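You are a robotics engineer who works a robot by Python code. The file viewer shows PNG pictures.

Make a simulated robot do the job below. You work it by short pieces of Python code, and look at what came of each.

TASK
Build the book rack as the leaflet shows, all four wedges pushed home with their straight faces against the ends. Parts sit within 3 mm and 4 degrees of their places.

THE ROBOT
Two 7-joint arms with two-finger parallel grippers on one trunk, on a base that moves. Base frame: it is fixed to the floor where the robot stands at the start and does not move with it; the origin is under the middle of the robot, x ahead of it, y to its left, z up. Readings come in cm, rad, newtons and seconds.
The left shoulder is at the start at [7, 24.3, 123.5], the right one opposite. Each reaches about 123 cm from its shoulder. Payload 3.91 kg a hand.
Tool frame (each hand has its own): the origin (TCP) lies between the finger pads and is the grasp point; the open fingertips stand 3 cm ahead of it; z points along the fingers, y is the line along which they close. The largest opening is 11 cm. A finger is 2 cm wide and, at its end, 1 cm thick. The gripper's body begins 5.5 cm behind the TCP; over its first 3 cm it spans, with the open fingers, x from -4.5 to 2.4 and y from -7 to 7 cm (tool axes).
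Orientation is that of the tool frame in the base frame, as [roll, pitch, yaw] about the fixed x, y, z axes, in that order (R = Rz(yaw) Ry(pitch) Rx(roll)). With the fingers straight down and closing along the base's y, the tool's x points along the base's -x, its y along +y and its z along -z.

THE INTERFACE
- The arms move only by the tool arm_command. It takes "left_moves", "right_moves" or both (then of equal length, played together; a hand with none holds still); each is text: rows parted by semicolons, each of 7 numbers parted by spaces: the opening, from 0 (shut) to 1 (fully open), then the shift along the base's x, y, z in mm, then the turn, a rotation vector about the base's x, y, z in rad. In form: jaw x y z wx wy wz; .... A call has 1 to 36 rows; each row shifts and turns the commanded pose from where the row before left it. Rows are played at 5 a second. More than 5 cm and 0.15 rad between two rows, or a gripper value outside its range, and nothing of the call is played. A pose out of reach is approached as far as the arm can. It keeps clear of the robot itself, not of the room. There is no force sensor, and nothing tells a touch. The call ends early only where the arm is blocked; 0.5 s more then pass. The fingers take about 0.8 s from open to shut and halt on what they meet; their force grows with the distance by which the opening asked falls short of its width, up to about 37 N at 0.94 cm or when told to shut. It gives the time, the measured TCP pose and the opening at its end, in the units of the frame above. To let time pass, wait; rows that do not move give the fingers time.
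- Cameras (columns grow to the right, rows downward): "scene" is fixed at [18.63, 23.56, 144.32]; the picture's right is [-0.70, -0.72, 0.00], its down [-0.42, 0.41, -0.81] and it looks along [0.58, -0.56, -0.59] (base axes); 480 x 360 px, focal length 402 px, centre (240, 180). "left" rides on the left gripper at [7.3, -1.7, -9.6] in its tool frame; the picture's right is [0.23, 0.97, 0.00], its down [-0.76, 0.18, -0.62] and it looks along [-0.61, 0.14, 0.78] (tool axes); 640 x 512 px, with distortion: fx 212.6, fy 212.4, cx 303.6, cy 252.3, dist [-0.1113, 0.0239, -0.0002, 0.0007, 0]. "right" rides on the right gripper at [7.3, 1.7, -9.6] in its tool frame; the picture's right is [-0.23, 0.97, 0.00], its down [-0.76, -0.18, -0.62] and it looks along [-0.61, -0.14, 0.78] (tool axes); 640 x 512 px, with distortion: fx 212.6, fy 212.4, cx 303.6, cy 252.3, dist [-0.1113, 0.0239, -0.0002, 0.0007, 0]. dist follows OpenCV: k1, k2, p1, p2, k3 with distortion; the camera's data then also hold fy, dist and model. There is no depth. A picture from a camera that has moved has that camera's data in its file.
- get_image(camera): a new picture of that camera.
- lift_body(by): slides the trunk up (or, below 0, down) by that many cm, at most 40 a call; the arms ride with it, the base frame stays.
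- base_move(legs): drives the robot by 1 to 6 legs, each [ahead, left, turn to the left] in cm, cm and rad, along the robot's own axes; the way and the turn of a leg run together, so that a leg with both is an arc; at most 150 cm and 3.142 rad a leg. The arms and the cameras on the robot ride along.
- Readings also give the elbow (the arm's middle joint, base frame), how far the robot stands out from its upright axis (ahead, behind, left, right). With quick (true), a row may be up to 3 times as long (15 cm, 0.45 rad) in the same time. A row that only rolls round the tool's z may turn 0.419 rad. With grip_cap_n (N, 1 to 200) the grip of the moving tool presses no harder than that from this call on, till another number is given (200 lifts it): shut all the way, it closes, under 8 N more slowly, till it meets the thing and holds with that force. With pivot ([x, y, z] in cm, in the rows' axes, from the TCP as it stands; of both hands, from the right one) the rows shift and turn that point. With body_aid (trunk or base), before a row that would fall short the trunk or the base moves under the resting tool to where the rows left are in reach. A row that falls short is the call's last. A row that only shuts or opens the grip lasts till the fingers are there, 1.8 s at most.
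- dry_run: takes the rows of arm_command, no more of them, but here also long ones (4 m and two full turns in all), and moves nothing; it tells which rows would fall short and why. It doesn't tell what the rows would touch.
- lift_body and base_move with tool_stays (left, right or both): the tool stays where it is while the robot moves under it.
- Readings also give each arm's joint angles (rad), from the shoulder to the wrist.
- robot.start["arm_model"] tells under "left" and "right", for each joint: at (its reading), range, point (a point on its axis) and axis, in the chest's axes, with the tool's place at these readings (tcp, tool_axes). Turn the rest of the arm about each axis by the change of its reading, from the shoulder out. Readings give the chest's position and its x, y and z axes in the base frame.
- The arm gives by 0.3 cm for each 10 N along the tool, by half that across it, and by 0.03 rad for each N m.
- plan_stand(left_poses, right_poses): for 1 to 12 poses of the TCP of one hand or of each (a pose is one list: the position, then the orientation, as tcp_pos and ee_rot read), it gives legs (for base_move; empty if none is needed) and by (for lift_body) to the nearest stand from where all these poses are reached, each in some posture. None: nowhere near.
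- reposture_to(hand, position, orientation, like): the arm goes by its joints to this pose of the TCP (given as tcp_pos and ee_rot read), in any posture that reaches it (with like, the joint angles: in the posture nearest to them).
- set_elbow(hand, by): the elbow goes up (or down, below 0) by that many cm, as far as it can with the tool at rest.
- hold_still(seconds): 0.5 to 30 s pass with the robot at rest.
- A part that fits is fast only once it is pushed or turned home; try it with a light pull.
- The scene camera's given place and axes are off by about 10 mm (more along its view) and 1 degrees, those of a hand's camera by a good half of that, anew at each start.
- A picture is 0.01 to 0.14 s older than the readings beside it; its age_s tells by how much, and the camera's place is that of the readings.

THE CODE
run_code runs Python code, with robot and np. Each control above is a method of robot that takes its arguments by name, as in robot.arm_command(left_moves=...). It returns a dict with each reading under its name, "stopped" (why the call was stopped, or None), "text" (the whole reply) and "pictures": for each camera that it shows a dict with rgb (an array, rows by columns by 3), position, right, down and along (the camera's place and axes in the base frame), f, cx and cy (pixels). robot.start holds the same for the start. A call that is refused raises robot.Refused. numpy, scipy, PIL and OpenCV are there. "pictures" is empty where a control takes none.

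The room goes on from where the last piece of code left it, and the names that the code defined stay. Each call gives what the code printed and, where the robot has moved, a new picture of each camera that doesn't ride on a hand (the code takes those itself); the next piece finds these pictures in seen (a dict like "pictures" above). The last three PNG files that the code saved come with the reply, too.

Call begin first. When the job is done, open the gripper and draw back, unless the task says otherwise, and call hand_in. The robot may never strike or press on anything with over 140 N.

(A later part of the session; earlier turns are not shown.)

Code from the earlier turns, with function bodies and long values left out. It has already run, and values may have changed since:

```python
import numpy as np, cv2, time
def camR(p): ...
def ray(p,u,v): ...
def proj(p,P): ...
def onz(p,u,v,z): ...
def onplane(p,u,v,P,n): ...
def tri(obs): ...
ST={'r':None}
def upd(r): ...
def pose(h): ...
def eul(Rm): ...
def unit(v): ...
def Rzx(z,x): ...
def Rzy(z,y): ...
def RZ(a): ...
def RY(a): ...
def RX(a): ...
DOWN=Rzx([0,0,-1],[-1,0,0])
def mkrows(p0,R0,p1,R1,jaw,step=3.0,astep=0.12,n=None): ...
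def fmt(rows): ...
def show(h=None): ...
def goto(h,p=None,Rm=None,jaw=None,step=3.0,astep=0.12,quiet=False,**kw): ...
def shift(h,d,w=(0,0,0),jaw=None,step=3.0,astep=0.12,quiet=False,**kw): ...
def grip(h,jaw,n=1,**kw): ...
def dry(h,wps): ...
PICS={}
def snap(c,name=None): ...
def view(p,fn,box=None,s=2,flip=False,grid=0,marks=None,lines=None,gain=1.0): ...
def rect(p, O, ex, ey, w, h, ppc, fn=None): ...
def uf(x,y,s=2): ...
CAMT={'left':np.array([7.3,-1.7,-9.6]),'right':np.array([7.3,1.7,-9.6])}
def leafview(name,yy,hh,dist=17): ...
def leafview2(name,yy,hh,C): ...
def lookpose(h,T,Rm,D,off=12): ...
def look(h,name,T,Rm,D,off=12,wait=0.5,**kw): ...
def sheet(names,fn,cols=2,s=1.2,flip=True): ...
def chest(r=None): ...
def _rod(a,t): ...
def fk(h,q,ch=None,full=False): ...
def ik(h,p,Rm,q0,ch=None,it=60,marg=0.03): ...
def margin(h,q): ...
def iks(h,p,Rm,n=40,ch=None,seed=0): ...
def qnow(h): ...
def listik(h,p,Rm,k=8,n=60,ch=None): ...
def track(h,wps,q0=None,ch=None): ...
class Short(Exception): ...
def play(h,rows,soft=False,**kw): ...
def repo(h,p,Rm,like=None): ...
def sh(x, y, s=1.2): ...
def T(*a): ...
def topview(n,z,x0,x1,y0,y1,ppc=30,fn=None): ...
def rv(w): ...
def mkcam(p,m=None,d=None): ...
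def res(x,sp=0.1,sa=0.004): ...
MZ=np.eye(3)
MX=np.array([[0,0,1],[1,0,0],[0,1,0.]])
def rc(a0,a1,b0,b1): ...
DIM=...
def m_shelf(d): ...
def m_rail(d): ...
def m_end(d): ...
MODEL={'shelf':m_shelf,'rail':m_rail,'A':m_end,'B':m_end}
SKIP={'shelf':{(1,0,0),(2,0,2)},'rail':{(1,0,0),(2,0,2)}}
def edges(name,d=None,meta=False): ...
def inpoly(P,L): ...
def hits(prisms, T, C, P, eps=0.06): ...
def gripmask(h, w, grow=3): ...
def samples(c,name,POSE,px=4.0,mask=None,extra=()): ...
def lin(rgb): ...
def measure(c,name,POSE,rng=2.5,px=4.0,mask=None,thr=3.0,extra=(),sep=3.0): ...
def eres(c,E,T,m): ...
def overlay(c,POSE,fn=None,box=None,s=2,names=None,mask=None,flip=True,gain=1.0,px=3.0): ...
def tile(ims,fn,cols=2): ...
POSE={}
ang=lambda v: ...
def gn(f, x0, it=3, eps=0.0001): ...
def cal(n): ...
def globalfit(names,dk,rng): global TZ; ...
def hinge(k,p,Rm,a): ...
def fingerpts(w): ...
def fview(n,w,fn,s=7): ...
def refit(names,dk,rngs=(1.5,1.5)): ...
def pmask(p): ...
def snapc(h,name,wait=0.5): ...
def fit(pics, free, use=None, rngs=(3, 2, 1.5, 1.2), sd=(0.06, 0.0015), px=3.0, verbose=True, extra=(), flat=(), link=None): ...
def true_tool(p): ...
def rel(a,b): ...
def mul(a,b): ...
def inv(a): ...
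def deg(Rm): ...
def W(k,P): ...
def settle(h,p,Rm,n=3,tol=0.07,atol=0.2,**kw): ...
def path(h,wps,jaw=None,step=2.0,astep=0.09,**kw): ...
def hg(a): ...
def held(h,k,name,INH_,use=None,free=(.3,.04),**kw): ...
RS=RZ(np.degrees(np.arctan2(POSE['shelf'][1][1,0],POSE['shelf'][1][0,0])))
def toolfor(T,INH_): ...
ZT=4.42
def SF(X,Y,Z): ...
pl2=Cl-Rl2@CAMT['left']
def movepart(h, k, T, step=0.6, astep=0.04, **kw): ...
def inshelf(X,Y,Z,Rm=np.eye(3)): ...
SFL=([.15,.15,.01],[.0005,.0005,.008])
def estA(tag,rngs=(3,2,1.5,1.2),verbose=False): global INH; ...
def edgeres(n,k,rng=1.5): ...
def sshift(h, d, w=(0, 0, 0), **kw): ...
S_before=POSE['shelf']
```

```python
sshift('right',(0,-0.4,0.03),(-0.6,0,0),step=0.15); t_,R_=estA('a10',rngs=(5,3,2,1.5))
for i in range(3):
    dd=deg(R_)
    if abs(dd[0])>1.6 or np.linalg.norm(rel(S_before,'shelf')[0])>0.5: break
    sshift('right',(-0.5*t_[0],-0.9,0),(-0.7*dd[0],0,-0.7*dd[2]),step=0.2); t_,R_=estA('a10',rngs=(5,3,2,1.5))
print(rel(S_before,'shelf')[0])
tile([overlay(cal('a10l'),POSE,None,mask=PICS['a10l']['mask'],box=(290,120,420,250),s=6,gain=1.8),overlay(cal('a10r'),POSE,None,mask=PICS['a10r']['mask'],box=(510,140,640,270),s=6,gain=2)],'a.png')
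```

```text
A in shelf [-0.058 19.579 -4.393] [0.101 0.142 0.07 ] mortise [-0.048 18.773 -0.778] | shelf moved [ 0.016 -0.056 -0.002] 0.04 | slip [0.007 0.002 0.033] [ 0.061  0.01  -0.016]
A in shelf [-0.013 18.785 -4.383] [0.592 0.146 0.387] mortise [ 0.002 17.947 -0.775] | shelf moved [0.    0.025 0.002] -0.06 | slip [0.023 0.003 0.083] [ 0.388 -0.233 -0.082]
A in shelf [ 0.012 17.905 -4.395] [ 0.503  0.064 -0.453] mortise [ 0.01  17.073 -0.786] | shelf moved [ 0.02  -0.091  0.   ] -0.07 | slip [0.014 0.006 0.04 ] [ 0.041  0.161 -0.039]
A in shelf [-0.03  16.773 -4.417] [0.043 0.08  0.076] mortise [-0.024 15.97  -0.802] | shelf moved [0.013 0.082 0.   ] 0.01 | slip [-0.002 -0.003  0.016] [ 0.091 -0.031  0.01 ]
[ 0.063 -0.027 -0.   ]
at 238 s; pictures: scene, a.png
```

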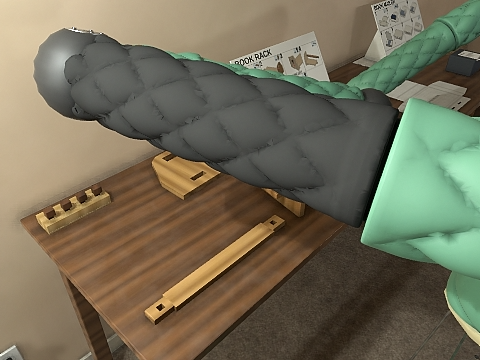

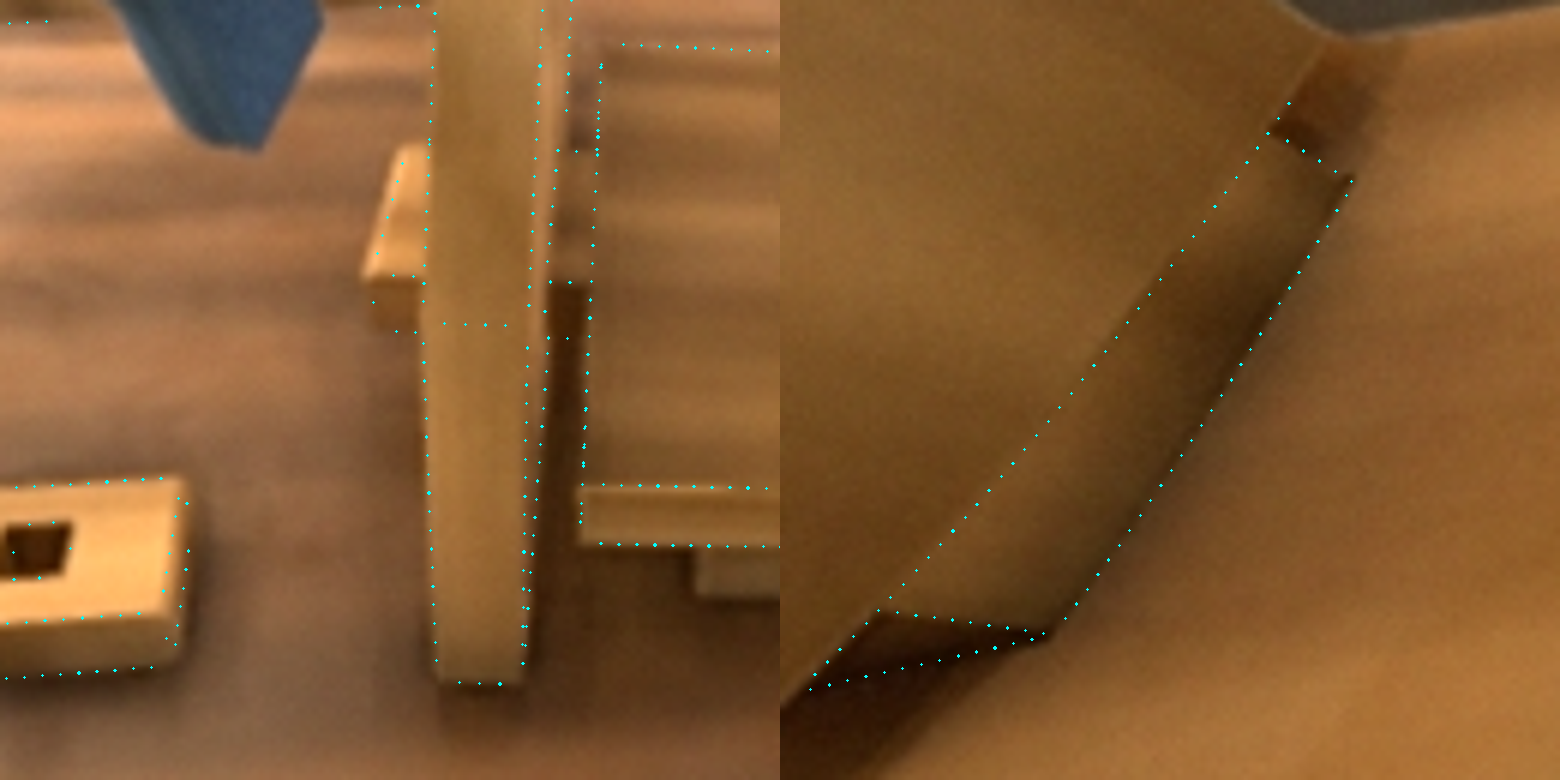

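```python
sshift('right',(0,-0.95,0),(-0.1,0,0),step=0.2); t_,R_=estA('a11',rngs=(5,3,2,1.5))
for i in range(2):
    dd=deg(R_); sshift('right',(0,-0.15,0),(-0.5-0.5*dd[0],0,0),step=0.1); t_,R_=estA('a11',rngs=(4,3,2,1.5)); print(rel(S_before,'shelf')[0])
tile([view('a11l',None,box=(290,120,420,250),s=6,gain=1.8,flip=True),view('a11r',None,box=(510,140,640,270),s=6,gain=2,flip=True)],'a.png')
```

```text
A in shelf [ 0.047 15.835 -4.557] [ 0.098  0.102 -0.014] mortise [ 0.054 15.029 -0.942] | shelf moved [-0.035  0.121  0.002] -0.04 | slip [ 0.006 -0.001 -0.026] [-0.125  0.012 -0.014]
A in shelf [-0.095 15.642 -4.352] [-0.064  0.174 -0.235] mortise [-0.087 14.846 -0.735] | shelf moved [0.006 0.054 0.002] 0.01 | slip [-0.006 -0.004  0.134] [0.36  0.155 0.021]
[0.035 0.148 0.003]
A in shelf [-0.075 15.663 -4.387] [-0.001  0.036 -0.214] mortise [-0.076 14.863 -0.771] | shelf moved [-0.017 -0.19   0.002] -0.13 | slip [-0.009 -0.004  0.066] [ 0.17  -0.006  0.034]
[ 0.017 -0.042  0.005]
at 242 s; pictures: scene, a.png
```

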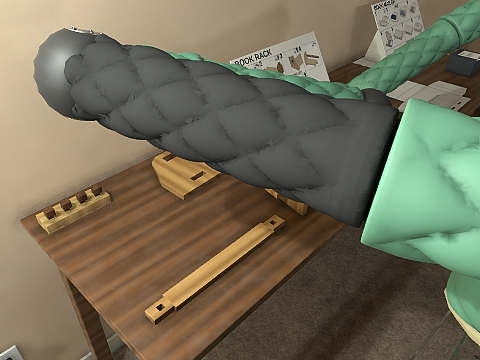

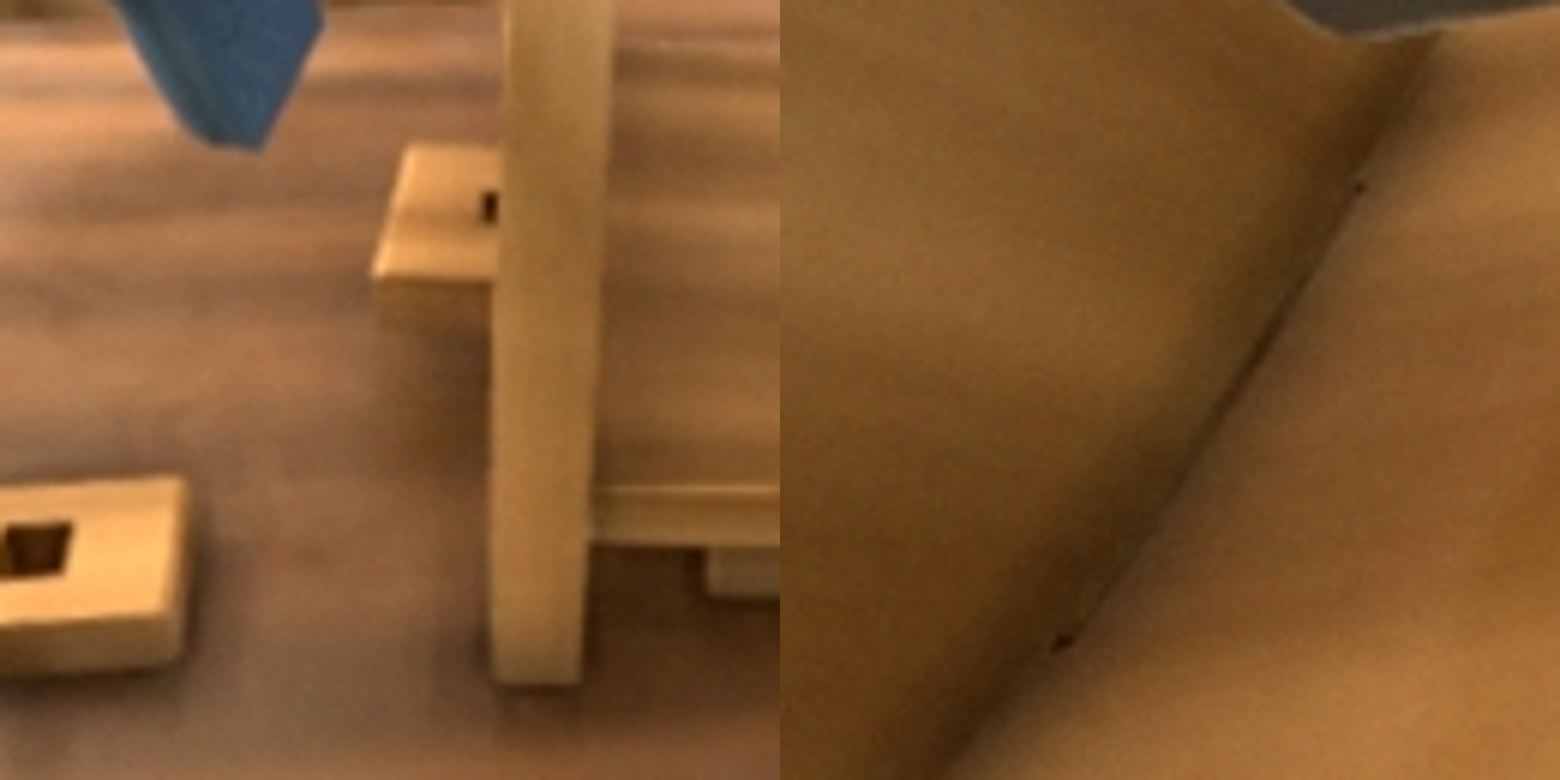

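```python
sshift('right',(0,0,0.02),(0.4,0,0),step=0.1)
grip('right',0.31,n=3)
sshift('right',(0,-4,0),step=0.8)
p=snapc('right','a12r'); pl_=snapc('left','a12l',0)
fit([pl_,p],{'A':(.3,.02),'shelf':SFL},use=['A','shelf','rail'],rngs=(4,3,2,1.5)); t_,R_=rel('shelf','A'); print(t_,deg(R_))
path('right',[(pose('right')[0]+[0,-8,8],pose('right')[1])],jaw=1.0,step=3)
path('left',[(pl2+[-2,8,14],RS@RZ(-15)@RY(-15)@DOWN),([70,-15,106],RY(-15)@DOWN),([90,4,94],RY(-45)@DOWN)],step=3)
p=snapc('left','w3'); view(p,'a.png',flip=True,box=(0,0,640,340))
```

```text
right width 3.36
0:A n97 0.26 | 0:shelf n222 0.19 | 0:rail n262 0.26 | 1:A n341 0.24 | 1:shelf n21 0.20
 pic 0 [ 0.104 -0.051  0.057] [ 0.047 -0.049 -0.013]
 pic 1 [-0.059  0.019  0.03 ] [0.029 0.034 0.   ]
  A moved [-0.017 -0.027 -0.066] [ 0.056 -0.007 -0.049] sd [0.033 0.044 0.051] [0.121 0.106 0.194]
  shelf moved [ 0.024 -0.032 -0.   ] [-0.005  0.002  0.003] sd [0.033 0.051 0.01 ] [0.028 0.028 0.094]
[-0.116 15.663 -4.451] [ 0.061  0.033 -0.266]
right at [ 74.09 -57.29 103.43] err [0.05 0.08 0.03] [-0.171  0.02   0.171] w 11.02 q [ 1.92  1.14 -2.38  2.05 -2.66 -0.72  2.38]
left at [90.07  4.11 93.77] err [ 0.07  0.11 -0.23] [-0.186 -0.035  0.134] w 10.99 q [ 1.63  1.14 -1.96  1.98  0.66 -0.84  1.27]
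at 253 s; pictures: scene, a.png
```

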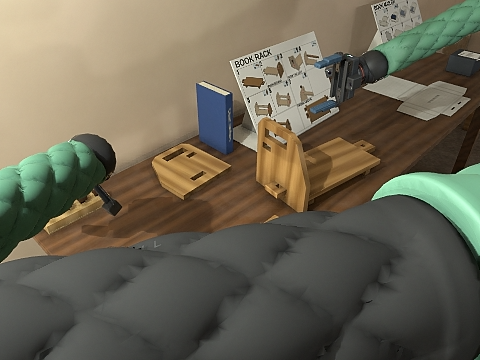

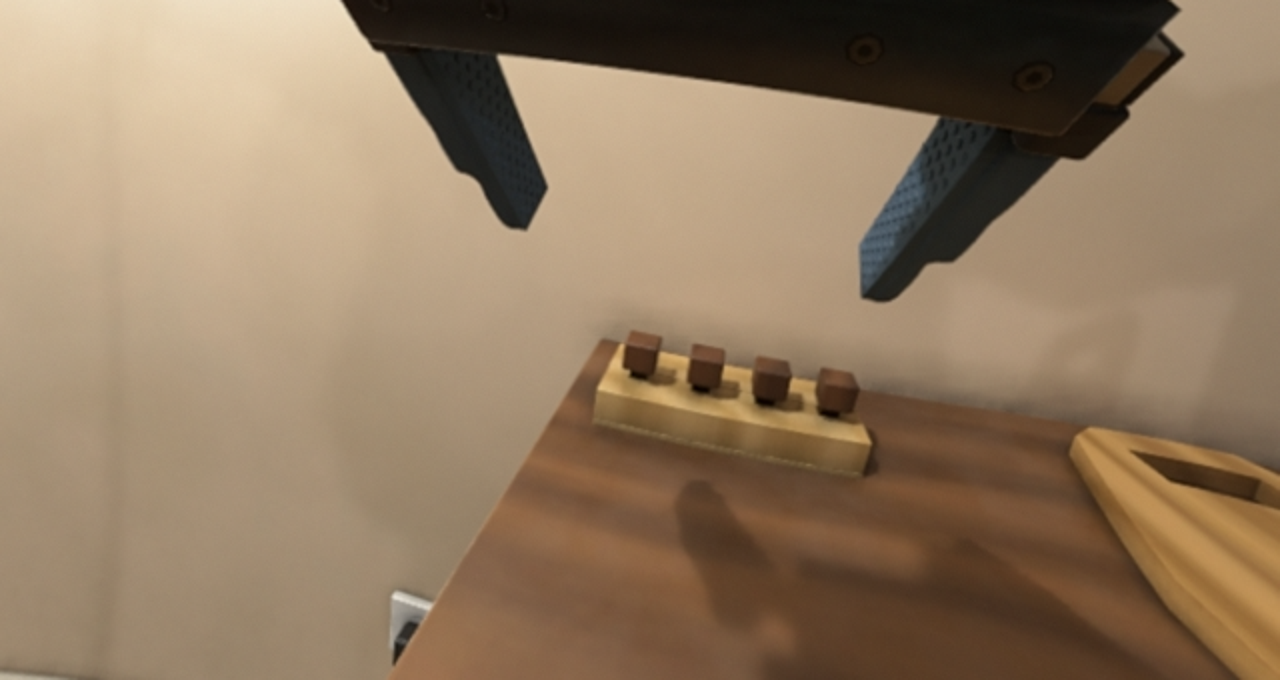

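```python
def f2(x,y,s=2): return (639.5-x/s,339.5-y/s)
tops=[]
for (x,y),(X,Y) in zip([(528,346),(635,367),(750,391),(862,414)],[(103.6,7.15),(103.8,2.95),(104.0,-1.45),(104.15,-5.75)]):
    P_,e=tri([(cal('w1'),*f2(x,y)),(cal('l1'),*proj(cal('l1'),[X,Y,81]))]); tops.append(P_); print(P_,e)
print(tri([(cal('w1'),*f2(928,543)),(cal('l1'),*proj(cal('l1'),[101.65,-7.25,81]))]),tri([(cal('w1'),*f2(441,427)),(cal('l1'),*proj(cal('l1'),[100.9,8.05,81]))]))
DIM.update(wx=1.0,wy=1.8,wz=2.0,bx=0.6,b0=1.15,b1=0.8,bl=3.2,ox=2.8,oy=8.3,oz=2.6)
def m_wedge(d):
    return [(rc(-d['wx'],d['wx'],0,d['wy']),[],0,d['wz'],MZ),(np.array([[0,-d['bl']],[d['b1'],-d['bl']],[d['b0'],0.01],[0,0.01]]),[],-d['bx'],d['bx'],MX)]
def m_holder(d): return [(rc(-d['ox'],d['ox'],-d['oy'],d['oy']),[],0,d['oz'],MZ)]
for i in range(4): MODEL['w%d'%i]=m_wedge; SKIP['w%d'%i]={(1,0,2)}
MODEL['holder']=m_holder
a=ang(tops[0]-tops[3])-90; print(a)
RW=RZ(a+90)
for i in range(4): POSE['w%d'%i]=(tops[i]-RW@[0,0.9,2.0],RW.copy())
POSE['holder']=(np.r_[np.mean(tops,0)[:2]+[0.4,0],76.0],RZ(a))
WN=['w0','w1','w2','w3','holder']
def crop(n,P,r=70,s=5,**kw):
    c=cal(n); uv=proj(c,P); return overlay(c,POSE,None,box=(uv[0]-r*1.3,uv[1]-r*.8,uv[0]+r*1.3,uv[1]+r*.8),s=s,mask=c.get('mask'),**kw)
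tile([crop(n,[104,0.5,80],r,700/(2.6*r),names=WN) for n,r in [('w1',105),('w2',70),('l1',70),('g3',100)]],'a.png')
```

```text
[103.457   7.135  81.397] [0.14, 0.14]
[103.619   2.914  81.602] [0.08, 0.08]
[103.819  -1.392  81.62 ] [0.06, 0.06]
[104.004  -5.571  81.54 ] [0.08, 0.08]
(array([102.179,  -7.832,  78.482]), [0.07, 0.07]) (array([101.292,   9.098,  78.598]), [0.02, 0.02])
2.4641091595543543
at 253 s; pictures: a.png
```

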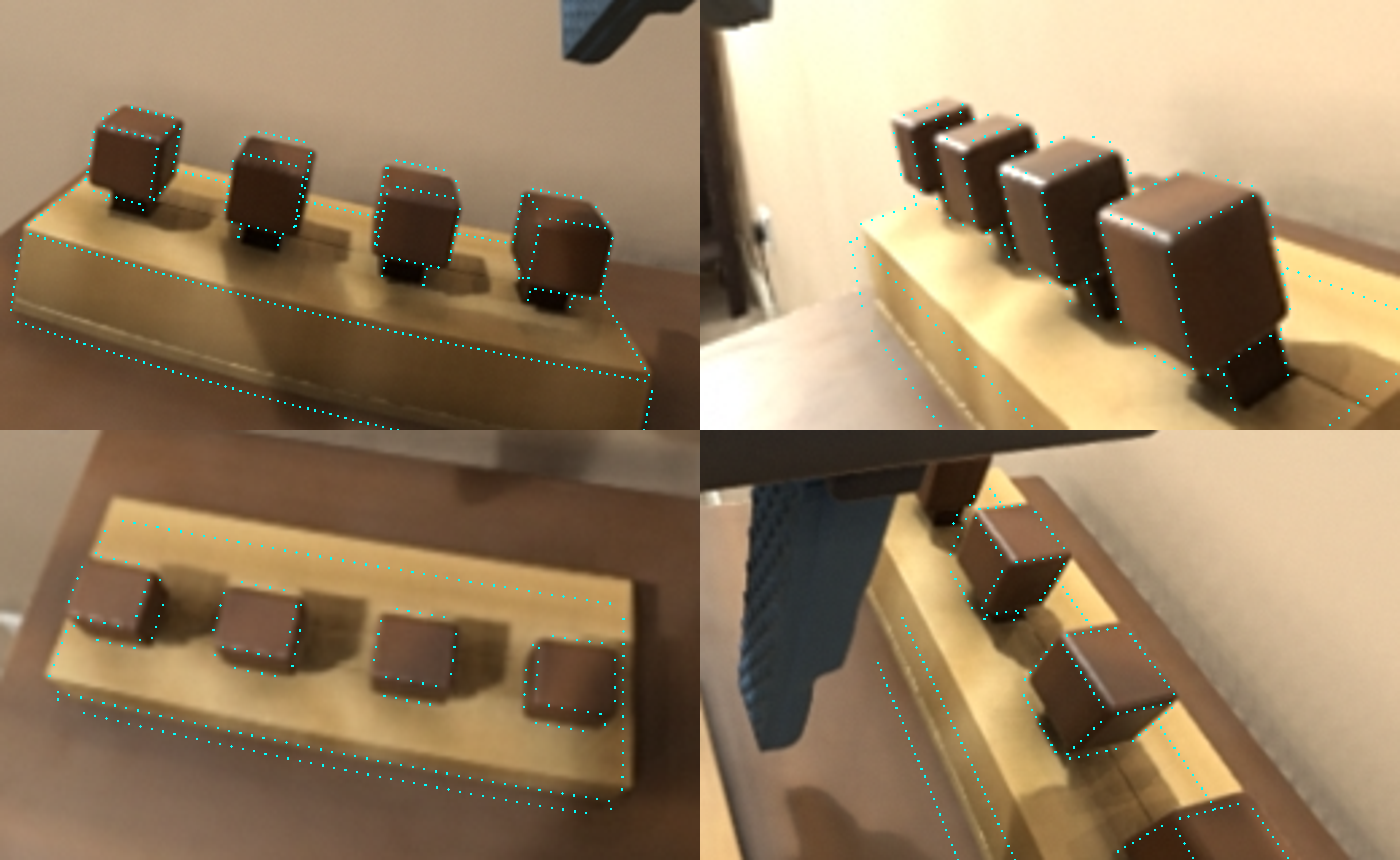

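```python
src7=r'''
def fit(pics,free,use=None,rngs=(3,2,1.5,1.2),sd=(.06,.0015),px=3.0,verbose=True,extra=(),link=None,dims=(),dsd=0.3):
    pics=[PICS[n] if isinstance(n,str) else n for n in pics]; use=use or list(POSE); parts=list(free); nn=len(pics); dims=list(dims); nd=len(dims)
    for p in pics:
        if 'mask' not in p: p['mask']=pmask(p)
    P0_={k:POSE[k] for k in parts}; D0=dict(DIM); x=np.r_[np.concatenate([p.get('d',np.zeros(6)) for p in pics]),np.zeros(6*len(parts)+nd)]
    sg=np.concatenate([np.r_[[sd[0]]*3,[sd[1]]*3]]*nn+[np.r_[np.ones(3)*free[k][0],np.ones(3)*free[k][1]] for k in parts]+[np.ones(nd)*dsd])
    E0={k:edges(k) for k in use}
    def unpack(x):
        PS=dict(POSE)
        for k,q in zip(parts,x[6*nn:len(x)-nd].reshape(-1,6)): PS[k]=(P0_[k][0]+q[:3],rv(q[3:])@P0_[k][1])
        d=dict(D0)
        for k,v in zip(dims,x[len(x)-nd:]): d[k]=D0[k]+v
        return [mkcam(p,None,x[6*i:6*i+6]) for i,p in enumerate(pics)],PS,d
    for rng in rngs:
        C,PS,d=unpack(x); DIM.update(d); M=[]
        for i,c in enumerate(C):
            for k in use:
                m=measure(c,k,PS,rng=rng,mask=c.get('mask'),px=px,extra=extra)
                if m is not None: M.append((i,k,m))
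        Wt=np.concatenate([m['w'] for _,_,m in M])
        def f(x):
            C,PS,d=unpack(x); pr=x/sg; E={k:edges(k,d) for k in use} if nd else E0
            if link: pr=np.r_[pr,link(PS)]
            return np.concatenate([eres(C[i],E[k],PS[k],m) for i,k,m in M]),Wt,pr
        x,s,r=gn(f,x,it=2 if not nd else 1)
    C,PS,d=unpack(x); POSE.update(PS); DIM.update(d)
    for i,p in enumerate(pics): p['d']=x[6*i:6*i+6].copy()
    if verbose:
        o=0;txt=[]
        for i,k,m in M: n=len(m['w']); txt.append('%d:%s n%d %.2f'%(i,k,n,np.median(np.abs(r[o:o+n])))); o+=n
        print(' | '.join(txt))
        for i,p in enumerate(pics): print(' pic',i,p['d'][:3],np.degrees(p['d'][3:]))
        for j,k in enumerate(parts):
            q=x[6*(nn+j):6*(nn+j)+6]; ss=s[6*(nn+j):6*(nn+j)+6]; print(' ',k,'moved',q[:3],np.degrees(q[3:]),'sd',ss[:3],np.degrees(ss[3:]))
        if nd: print({k:(round(float(DIM[k]),3),round(float(v),3)) for k,v in zip(dims,s[len(x)-nd:])})
    return x
'''
open('h7.py','w').write(src7); exec(src7)
DIM.update(ox=3.0,oy=8.45,oz=2.55); POSE['holder']=(np.array([104.73,0.79,76.0]),RZ(2.9))
fr={k:(.2,.02) for k in WN[:4]}; fr['holder']=([.3,.3,.02],[.001,.001,.02])
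fit(['w1','w2','w3','l1','g2','g3','g4'],fr,use=WN,rngs=(3,2,2,1.5),dims=['wx','wy','wz','bx','b0','ox','oy','oz'])
for k in WN: print(k,POSE[k][0],deg(POSE[k][1]@RZ(-90 if k!='holder' else 0)))
tile([crop(n,[104,0.5,80],r,700/(2.6*r),names=WN) for n,r in [('w1',105),('w2',70),('l1',70),('g4',100)]],'a.png')
```

```text
0:w0 n46 0.43 | 0:w1 n38 0.38 | 0:w2 n36 0.20 | 0:w3 n50 0.17 | 0:holder n224 0.10 | 1:w0 n22 0.26 | 1:w1 n31 0.23 | 1:w2 n43 0.32 | 1:w3 n66 0.35 | 1:holder n174 0.21 | 2:w0 n21 0.22 | 2:w1 n23 0.26 | 2:w2 n22 0.18 | 2:w3 n23 0.26 | 2:holder n125 0.20 | 3:w0 n26 0.14 | 3:w1 n22 0.11 | 3:w2 n23 0.16 | 3:w3 n19 0.23 | 3:holder n167 0.09 | 4:w0 n10 0.17 | 4:w1 n17 0.29 | 4:w2 n15 0.25 | 4:w3 n15 0.06 | 4:holder n109 0.12 | 5:w0 n6 0.35 | 5:w1 n52 0.27 | 5:w2 n55 0.33 | 5:w3 n68 0.26 | 5:holder n183 0.11 | 6:w1 n31 0.39 | 6:w2 n75 0.17 | 6:w3 n107 0.26 | 6:holder n197 0.11
 pic 0 [0.026 0.003 0.083] [ 0.056  0.039 -0.066]
 pic 1 [ 0.097  0.043 -0.035] [-0.004  0.002  0.071]
 pic 2 [-0.023  0.015  0.089] [ 0.012 -0.008 -0.011]
 pic 3 [ 0.052  0.03  -0.012] [ 0.038 -0.057 -0.021]
 pic 4 [-0.035  0.05   0.001] [0.016 0.058 0.057]
 pic 5 [-0.16  -0.114 -0.126] [-0.031  0.069 -0.029]
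 pic 6 [ 0.035 -0.02  -0.098] [-0.038  0.044 -0.019]
  w0 moved [ 0.007 -0.076  0.24 ] [-0.29  -1.583 -0.331] sd [0.037 0.038 0.03 ] [0.686 0.698 0.791]
  w1 moved [ 0.019 -0.066  0.067] [-0.43  -1.821 -0.507] sd [0.034 0.032 0.025] [0.498 0.542 0.63 ]
  w2 moved [0.011 0.034 0.049] [-0.291 -1.722 -0.154] sd [0.033 0.028 0.022] [0.362 0.398 0.498]
  w3 moved [0.006 0.017 0.138] [ 0.487 -1.709  0.906] sd [0.032 0.027 0.021] [0.279 0.352 0.395]
  holder moved [0.095 0.021 0.006] [-0.01  -0.044 -0.25 ] sd [0.03  0.027 0.018] [0.048 0.052 0.061]
{'wx': (1.055, 0.004), 'wy': (1.694, 0.011), 'wz': (1.86, 0.011), 'bx': (0.589, 0.012), 'b0': (0.972, 0.028), 'ox': (3.015, 0.007), 'oy': (8.522, 0.015), 'oz': (2.529, 0.008)}
w0 [104.363   7.098  79.637] [-0.324 -1.576  2.133]
w1 [104.536   2.886  79.668] [-0.469 -1.812  1.957]
w2 [104.73   -1.319  79.669] [-0.328 -1.716  2.31 ]
w3 [104.909  -5.515  79.678] [ 0.45  -1.719  3.37 ]
holder [104.825   0.811  76.006] [-0.012 -0.044  2.65 ]
at 253 s; pictures: a.png
```

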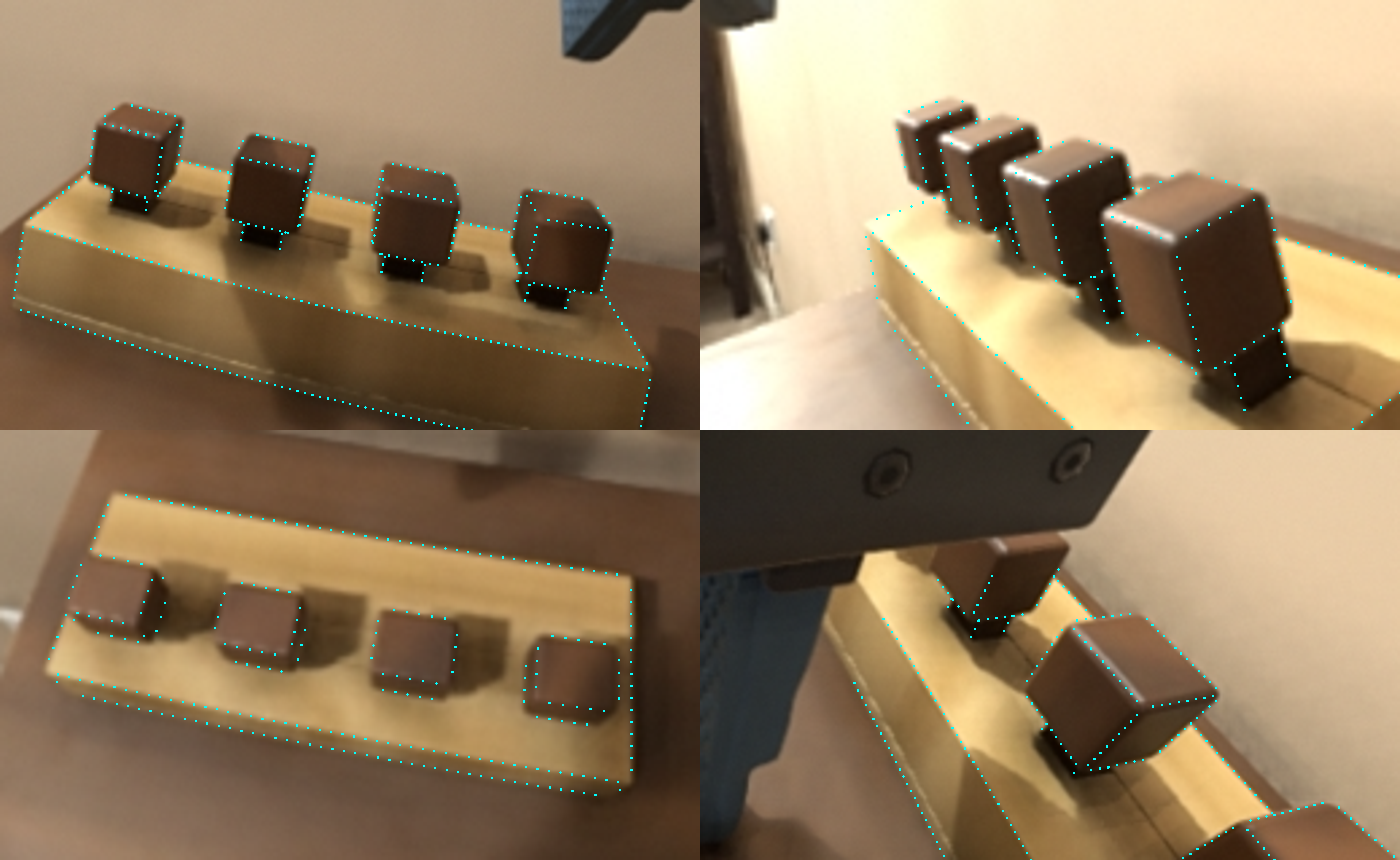

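```python
GW=(np.array([0,3.0,2.95]),Rzx([0,-1,-1],[0,1,-1]))   # tool in wedge frame
RWh=RZ(92.65)
def wgrip(k,back=0.0):
    T=mul((POSE[k][0],RWh),GW); return T[0]-back*T[1][:,2],T[1]
T1=wgrip('w0',3.0); print(T1)
goto('left',T1[0]+[0,0,2],T1[1],jaw=0.28,step=2); goto('left',*T1,step=0.7); settle('left',*T1)
p=snapc('left','w4'); 
fit([p],{k:(.1,.005) for k in WN},use=WN,rngs=(3,2,1.5),verbose=False,sd=(.02,.001))
print('tool in wedge',rel((POSE['w0'][0],RWh),true_tool(p))[0],POSE['w0'][0],p['d'])
overlay(cal(p),POSE,'a.png',mask=p['mask'],box=(160,80,460,300),s=4.5,names=WN)
```

```text
(array([99.247,  6.861, 84.709]), array([[-0.706, -0.046,  0.706],
       [-0.033,  0.999,  0.033],
       [-0.707,  0.   , -0.707]]))
left at [99.12  7.01 86.67] err [-0.127  0.149 -0.039] ang 0.21 w 3.07 q [ 1.54  1.   -1.96  1.7   0.65 -0.71  1.29]
left at [99.35  6.75 84.85] err [ 0.103 -0.111  0.141] ang 0.41 w 3.07 q [ 1.51  0.99 -1.95  1.67  0.62 -0.7   1.31]
left settled [99.16  6.78 84.82] err [-0.087 -0.081  0.111] [ 0.302  0.15  -0.074] w 3.07
tool in wedge [-0.01   5.206  5.176] [104.367   7.054  79.642] [ 0.007  0.013 -0.012  0.     0.     0.   ]
at 258 s; pictures: scene, a.png
```

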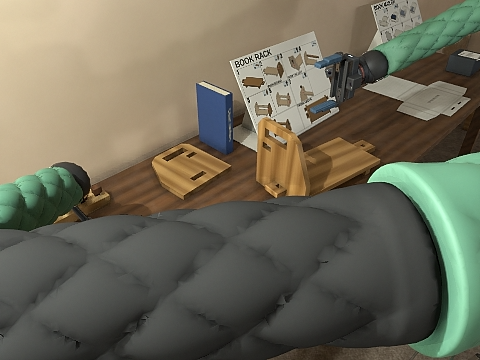

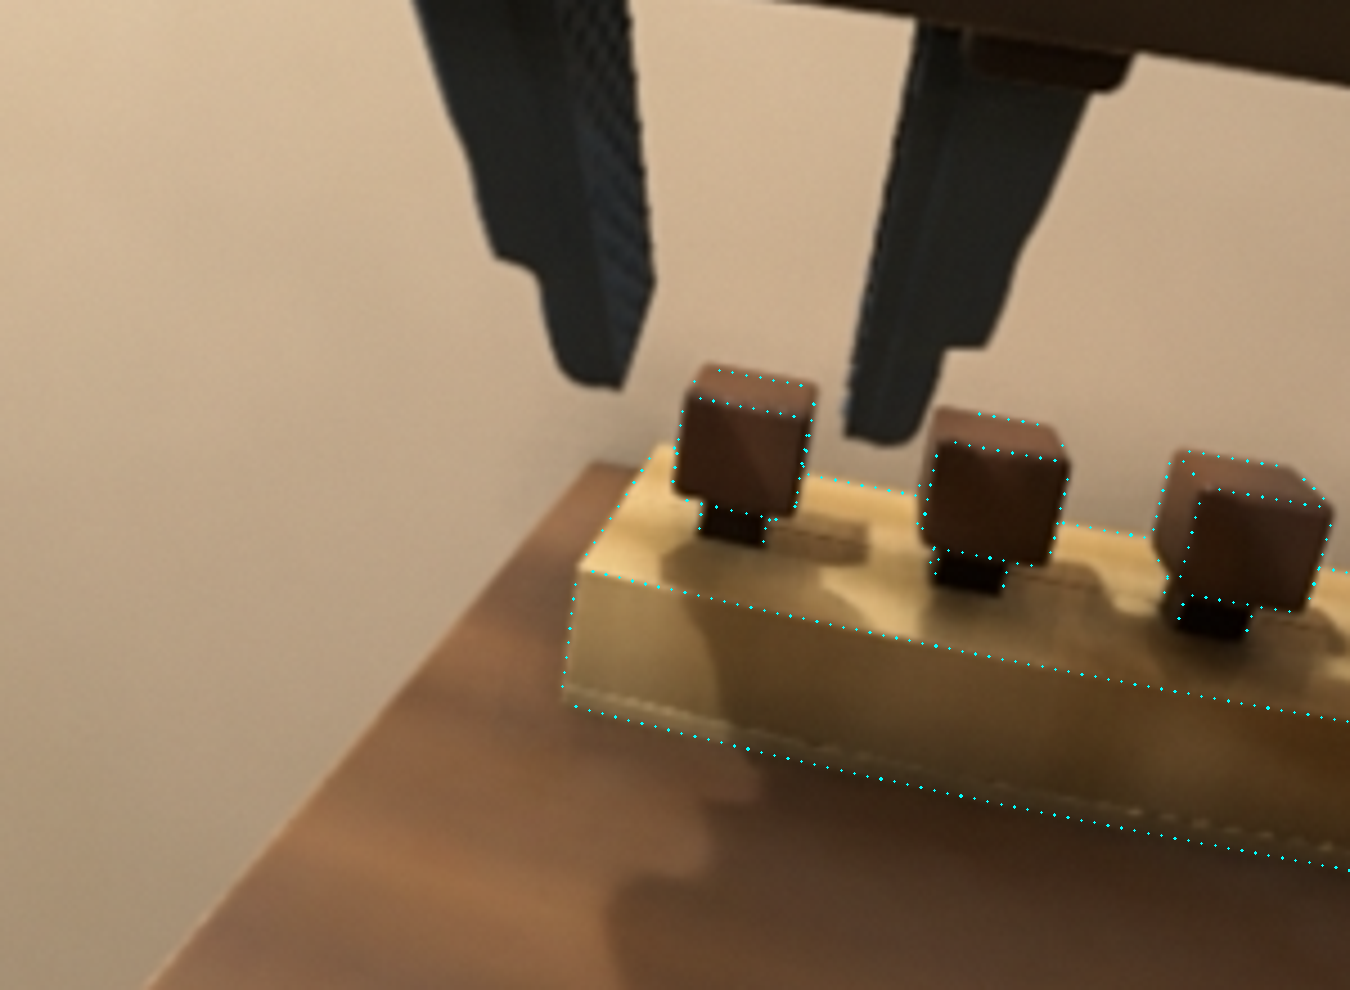

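```python
T0=wgrip('w0'); goto('left',*T0,step=0.6); settle('left',*T0)
p=snapc('left','w5'); fit([p],{k:(.1,.005) for k in WN},use=WN,rngs=(3,2,1.5),verbose=False,sd=(.02,.001))
r_=rel((POSE['w0'][0],RWh),true_tool(p))[0]; print('tool in wedge',r_)
assert np.abs(r_-GW[0]).max()<0.25
grip('left',0.0,grip_cap_n=200)
p=snapc('left','w6'); IW=rel(true_tool('w5'),'w0')
im1=overlay(cal(p),POSE,None,mask=p['mask'],box=(220,120,400,280),s=4,names=WN)
shift('left',[0,0,4.5],step=0.7)
p=snapc('left','w7'); POSE['w0']=mul(true_tool(p),IW)
im2=overlay(cal(p),POSE,None,mask=p['mask'],box=(220,120,400,280),s=4,names=WN)
tile([im1,im2],'a.png')
```

```text
left at [101.48   6.99  82.34] err [ 0.11   0.075 -0.252] ang 0.48 w 3.07 q [ 1.47  0.94 -1.95  1.59  0.63 -0.65  1.31]
left settled [101.45   6.81  82.56] err [ 0.08  -0.105 -0.032] [-0.063 -0.037  0.012] w 3.07
tool in wedge [-0.159  2.884  2.909]
left width 2.05
left at [101.55   6.83  87.03] moved [0.12 0.04 4.49] turn [0. 0. 0.] w 2.05
at 265 s; pictures: scene, a.png
```

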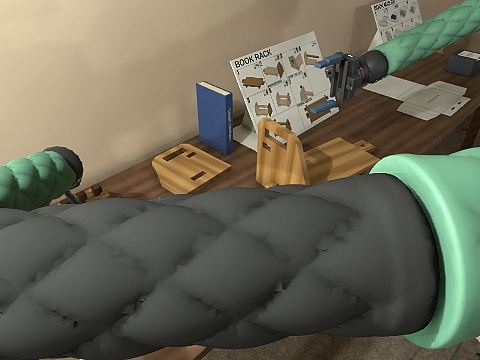

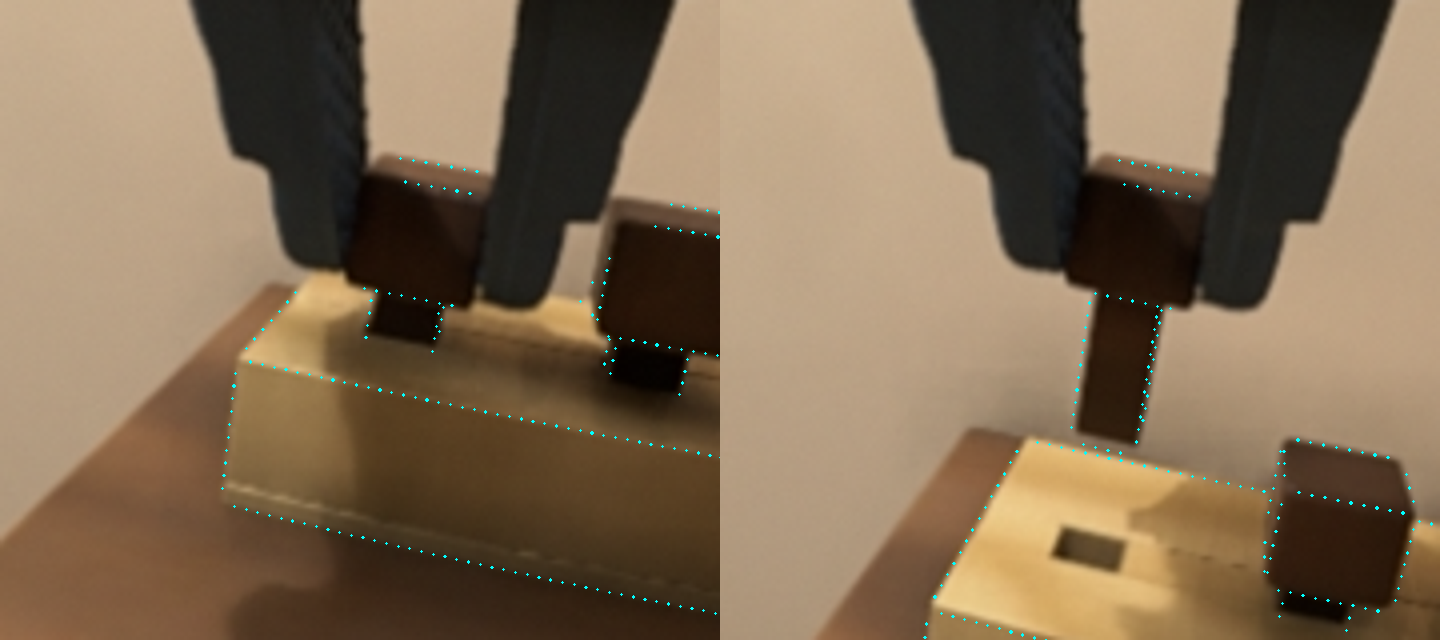

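```python
POSE['shelf']=(POSE['shelf'][0],RZ(np.degrees(np.arctan2(POSE['shelf'][1][1,0],POSE['shelf'][1][0,0])))); RS=POSE['shelf'][1].copy()
POSE['A']=inshelf(0,15.79,-ZT)
Tw=toolfor(inshelf(0,20.5,6.0),IW); print(Tw)
wl=[([90,-5,96],RZ(-30)@RY(-45)@DOWN),(Tw[0]+[2,8,4],Tw[1]),Tw]
track('left',wl)
for nm,Rr,C in [('a',RS@RZ(20)@RY(-55)@DOWN,(-25,18,12)),('b',RS@RZ(30)@RY(-50)@DOWN,(-25,18,12)),('c',RS@RZ(25)@RY(-40)@DOWN,(-24,18,14))]:
    pr_=SF(*C)-Rr@CAMT['right']; print(nm,rel('shelf',(pr_,Rr))[0],pr_-19*Rr[:,2])
    track('right',[([66,-60,108],RS@RZ(40)@RY(-40)@DOWN),(pr_+[0,-8,8],Rr),(pr_,Rr)])
```

```text
(array([ 73.571, -35.141,  89.405]), array([[ 0.082,  0.994, -0.073],
       [ 0.722, -0.109, -0.684],
       [-0.687,  0.004, -0.726]]))
ok [ 1.75  1.05 -2.08  1.94  1.01 -0.51  0.71] minmarg 0.48 el [ 46.  35. 127.]
ok [ 1.64  0.83 -1.98  1.98  2.07 -0.62 -0.91] minmarg 0.33 el [ 55.  27. 125.]
ok [ 1.62  0.67 -2.05  1.98  1.96 -0.48 -0.75] minmarg 0.51 el [ 60.  21. 124.]
a [-13.094  20.524  12.473] [ 45.287 -39.939 103.789]
FAIL [ 2.28  1.26 -2.38  2.48  1.1  -0.78  0.82] minmarg 0.03 el [  33. -109.  134.]
FAIL [ 0.26  0.32 -0.57  2.48  0.01 -1.68  0.49] minmarg 0.03 el [ 32. -74.  74.]
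FAIL [-0.    0.16 -0.64  2.48 -0.27 -1.5   0.37] minmarg 0.03 el [ 19. -65.  70.]
b [-13.718  22.551  11.421] [ 46.683 -40.031 104.052]
FAIL [ 2.28  1.26 -2.38  2.48  1.1  -0.78  0.82] minmarg 0.03 el [  33. -109.  134.]
FAIL [ 0.29  0.36 -0.56  2.48  0.25 -1.69  0.43] minmarg 0.03 el [ 34. -76.  76.]
FAIL [ 0.06  0.22 -0.67  2.48 -0.06 -1.56  0.34] minmarg 0.03 el [ 22. -69.  71.]
c [-12.621  21.43   11.338] [ 49.415 -39.353 106.31 ]
FAIL [ 2.28  1.26 -2.38  2.48  1.1  -0.78  0.82] minmarg 0.03 el [  33. -109.  134.]
FAIL [ 0.67  0.65 -0.89  2.48  0.54 -1.76  0.93] minmarg 0.03 el [ 46. -89.  90.]
FAIL [ 0.5   0.51 -1.    2.45  0.21 -1.74  0.9 ] minmarg 0.03 el [ 41. -82.  82.]
at 265 s; pictures: none, as the robot has not moved
```

```python
goto('left',[96,2,94],RY(-45)@DOWN)
r=upd(robot.base_move(legs=[[-11,0,0]])); print(r['robot x, y, heading'],r['stopped']); show()
track('left',wl)
Rr=RS@RZ(20)@RY(-50)@DOWN; pr_=SF(-25,19,12)-Rr@CAMT['right']; print(rel('shelf',(pr_,Rr))[0],pr_-19*Rr[:,2])
wr=[([62,-58,106],RS@RZ(45)@RY(-50)@DOWN),(pr_+[-1,-6,7],Rr),(pr_,Rr)]
track('right',wr); dry('right',wr)
```

```text
left at [95.95  1.92 94.01] err [-0.05 -0.08  0.01] ang 0.24 w 2.05 q [ 1.61  1.03 -1.92  1.85  0.7  -0.83  1.25]
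[-2.3, -34.72, -0.002] None
left p [84.92  1.66 93.93] z [ 0.709  0.002 -0.705] x [-0.705 -0.003 -0.709] w 2.05 q [ 1.61  1.03 -1.92  1.85  0.7  -0.83  1.25] el [ 36.  34. 124.]
right p [ 63.   -57.38 103.33] z [ 0.115  0.993 -0.035] x [ 0.993 -0.115  0.002] w 11.02 q [ 1.89  1.14 -2.37  2.04 -2.66 -0.73  2.37] el [  29. -107.  129.]
ok [ 1.73  0.89 -2.07  1.66  1.29 -0.44  0.46] minmarg 0.50 el [ 41.  30. 128.]
ok [ 1.5   0.75 -1.78  1.71  2.13 -0.81 -1.04] minmarg 0.48 el [ 47.  24. 120.]
ok [ 1.47  0.63 -1.83  1.71  2.06 -0.7  -0.93] minmarg 0.74 el [ 50.  19. 118.]
[-13.099  21.523  11.421] [ 46.383 -38.716 104.052]
ok [ 2.28  1.1  -2.54  2.36  0.74 -0.46  1.07] minmarg 0.03 el [  27. -106.  139.]
ok [ 1.79  0.68 -2.14  2.4   0.43 -1.25  1.85] minmarg 0.09 el [ 48. -90. 132.]
ok [ 1.66  0.52 -2.14  2.29  0.35 -1.3   1.92] minmarg 0.15 el [ 53. -83. 126.]
every row is in reach
at 268 s; pictures: scene
```

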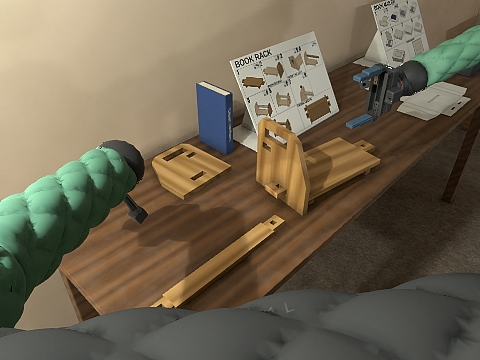

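```python
path('right',wr,step=3,astep=0.1)
path('left',wl,step=3,astep=0.1)
pr=snapc('right','b1r'); pl_=snapc('left','b1l',0)
POSE['w0']=mul(true_tool(pl_),IW)
overlay(cal(pr),POSE,'a.png',mask=pr['mask']); overlay(cal(pl_),POSE,'b.png',mask=pl_['mask'])
```

```text
right at [ 60.54 -35.52  92.05] err [-0.011 -0.135  0.211] [-0.151  0.062  0.341] w 11.02 q [ 1.63  0.54 -2.09  2.31  0.35 -1.33  1.88]
left at [ 73.54 -35.11  89.6 ] err [-0.031  0.031  0.195] [-0.118 -0.008 -0.077] w 2.04 q [ 1.48  0.65 -1.81  1.74  2.03 -0.7  -0.91]
at 281 s; pictures: scene, a.png, b.png
```

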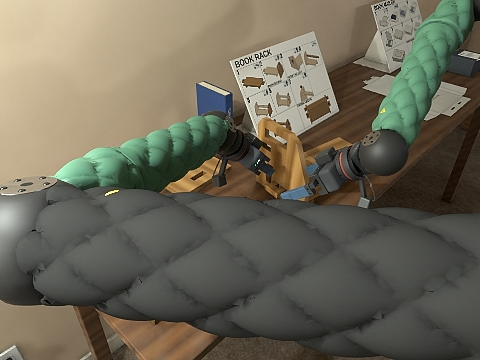

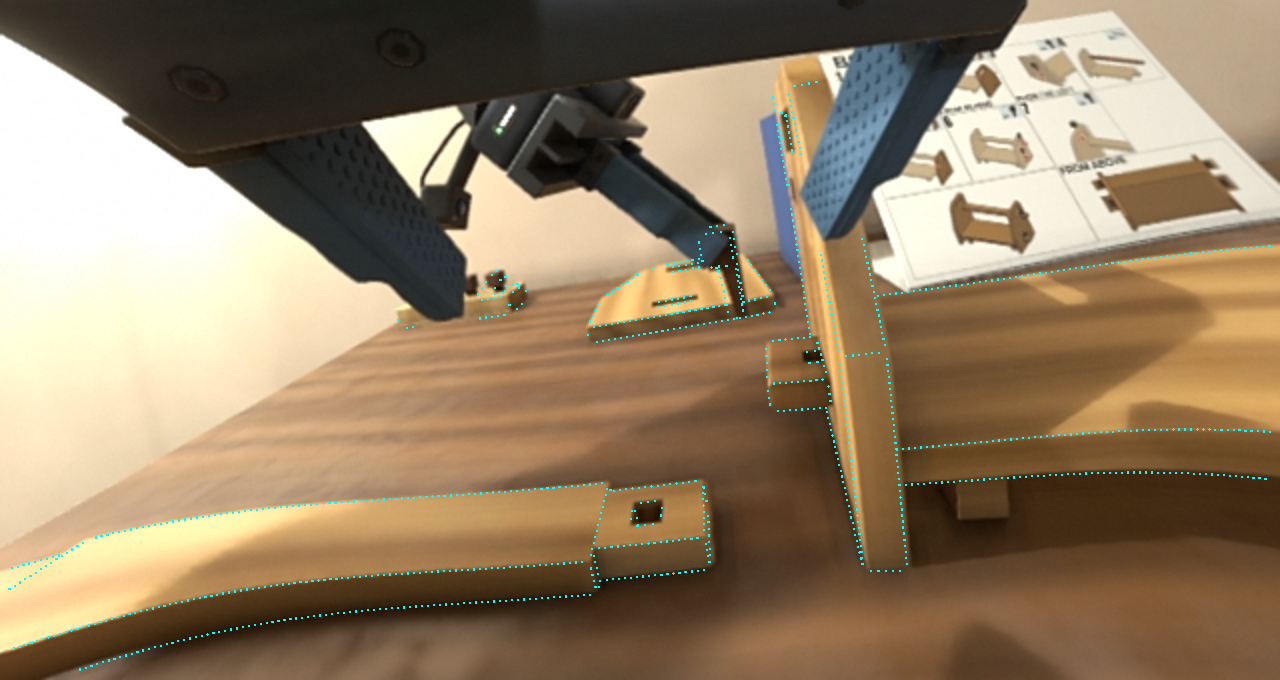

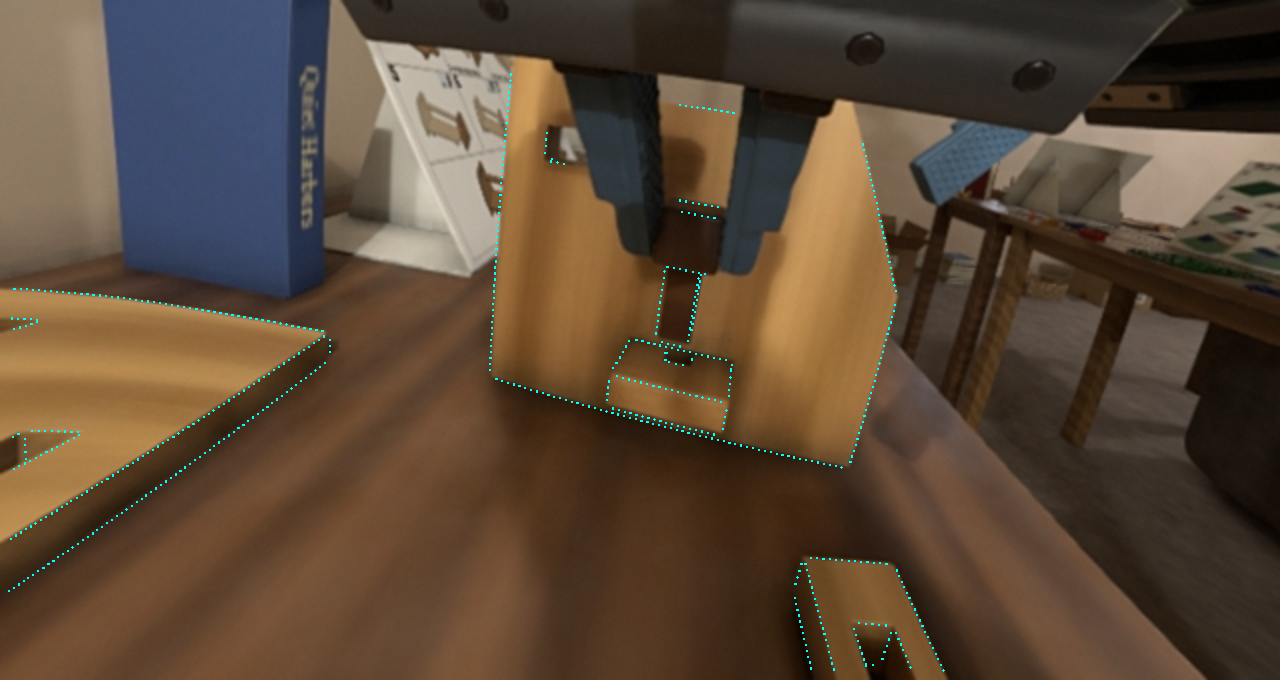

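```python
def handprisms(h):
    w=ST['r'][h+'_grip_width']; out=[]
    for s in (-1,1):
        a,b=sorted([s*(w/2-0.02),s*(w/2+1.15)]); out.append((rc(-1.12,1.12,a,b),[],0.5,3.1,MZ))
        a,b=sorted([s*(w/2-0.02),s*(w/2+2.2)]); out.append((rc(-1.2,1.2,a,b),[],-5.6,0.9,MZ))
    out.append((rc(-4.6,2.5,-7.1,7.1),[],-14,-5.4,MZ))
    return out,pose(h)
DIM.update(bl=3.0,b0=1.1,b1=0.7)
def linkA(PS):
    t,Rm=rel(PS['shelf'],PS['A']); return np.r_[(t-[0,15.79,-ZT])/[.03,.03,.03],deg(Rm)/[.5,.2,.3]]
fit([pl_,pr],{'A':(.3,.02),'shelf':SFL,'w0':(.15,.02)},use=['A','shelf','rail','B','w0'],rngs=(3,2,1.5,1.5),extra=[handprisms('left')],link=linkA,dims=['bl','b0','b1','bx'])
t_,R_=rel('shelf','w0'); print(t_,deg(R_)); IW=rel(true_tool(pl_),'w0'); print(inv(IW)[0]); print(rel('shelf','A')[0],deg(rel('shelf','A')[1]))
Pw=W('w0',[0,0.5,-1])
tile([crop('b1r',Pw,28,10,names=['w0','shelf','A'],gain=1.5),crop('b1l',Pw,50,5.6,names=['w0','shelf','A'],gain=1.5)],'a.png')
```

```text
0:A n196 0.12 | 0:shelf n58 0.24 | 0:rail n90 0.17 | 0:B n202 0.10 | 0:w0 n38 0.18 | 1:A n181 0.29 | 1:shelf n200 0.16 | 1:rail n358 0.28 | 1:B n78 0.11 | 1:w0 n14 0.09
 pic 0 [-0.042 -0.037 -0.045] [-0.045 -0.036 -0.05 ]
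 pic 1 [-0.05   0.047 -0.003] [-0.021  0.067 -0.129]
  A moved [-0.079 -0.105 -0.003] [ 0.119 -0.024  0.139] sd [0.015 0.016 0.017] [0.078 0.086 0.07 ]
  shelf moved [ 0.01  -0.141  0.005] [0.022 0.008 0.224] sd [0.029 0.021 0.009] [0.025 0.027 0.097]
  w0 moved [-0.113 -0.158 -0.021] [-0.382 -0.335  0.287] sd [0.035 0.054 0.028] [0.871 0.796 1.082]
{'bl': (3.26, 0.062), 'b0': (1.049, 0.088), 'b1': (0.584, 0.105), 'bx': (0.584, 0.025)}
[-0.058 20.495  6.166] [-0.478 -0.409 -0.014]
[-0.108  2.911  2.983]
[-0.03  15.814 -4.434] [ 0.101 -0.02  -0.085]
at 281 s; pictures: a.png
```

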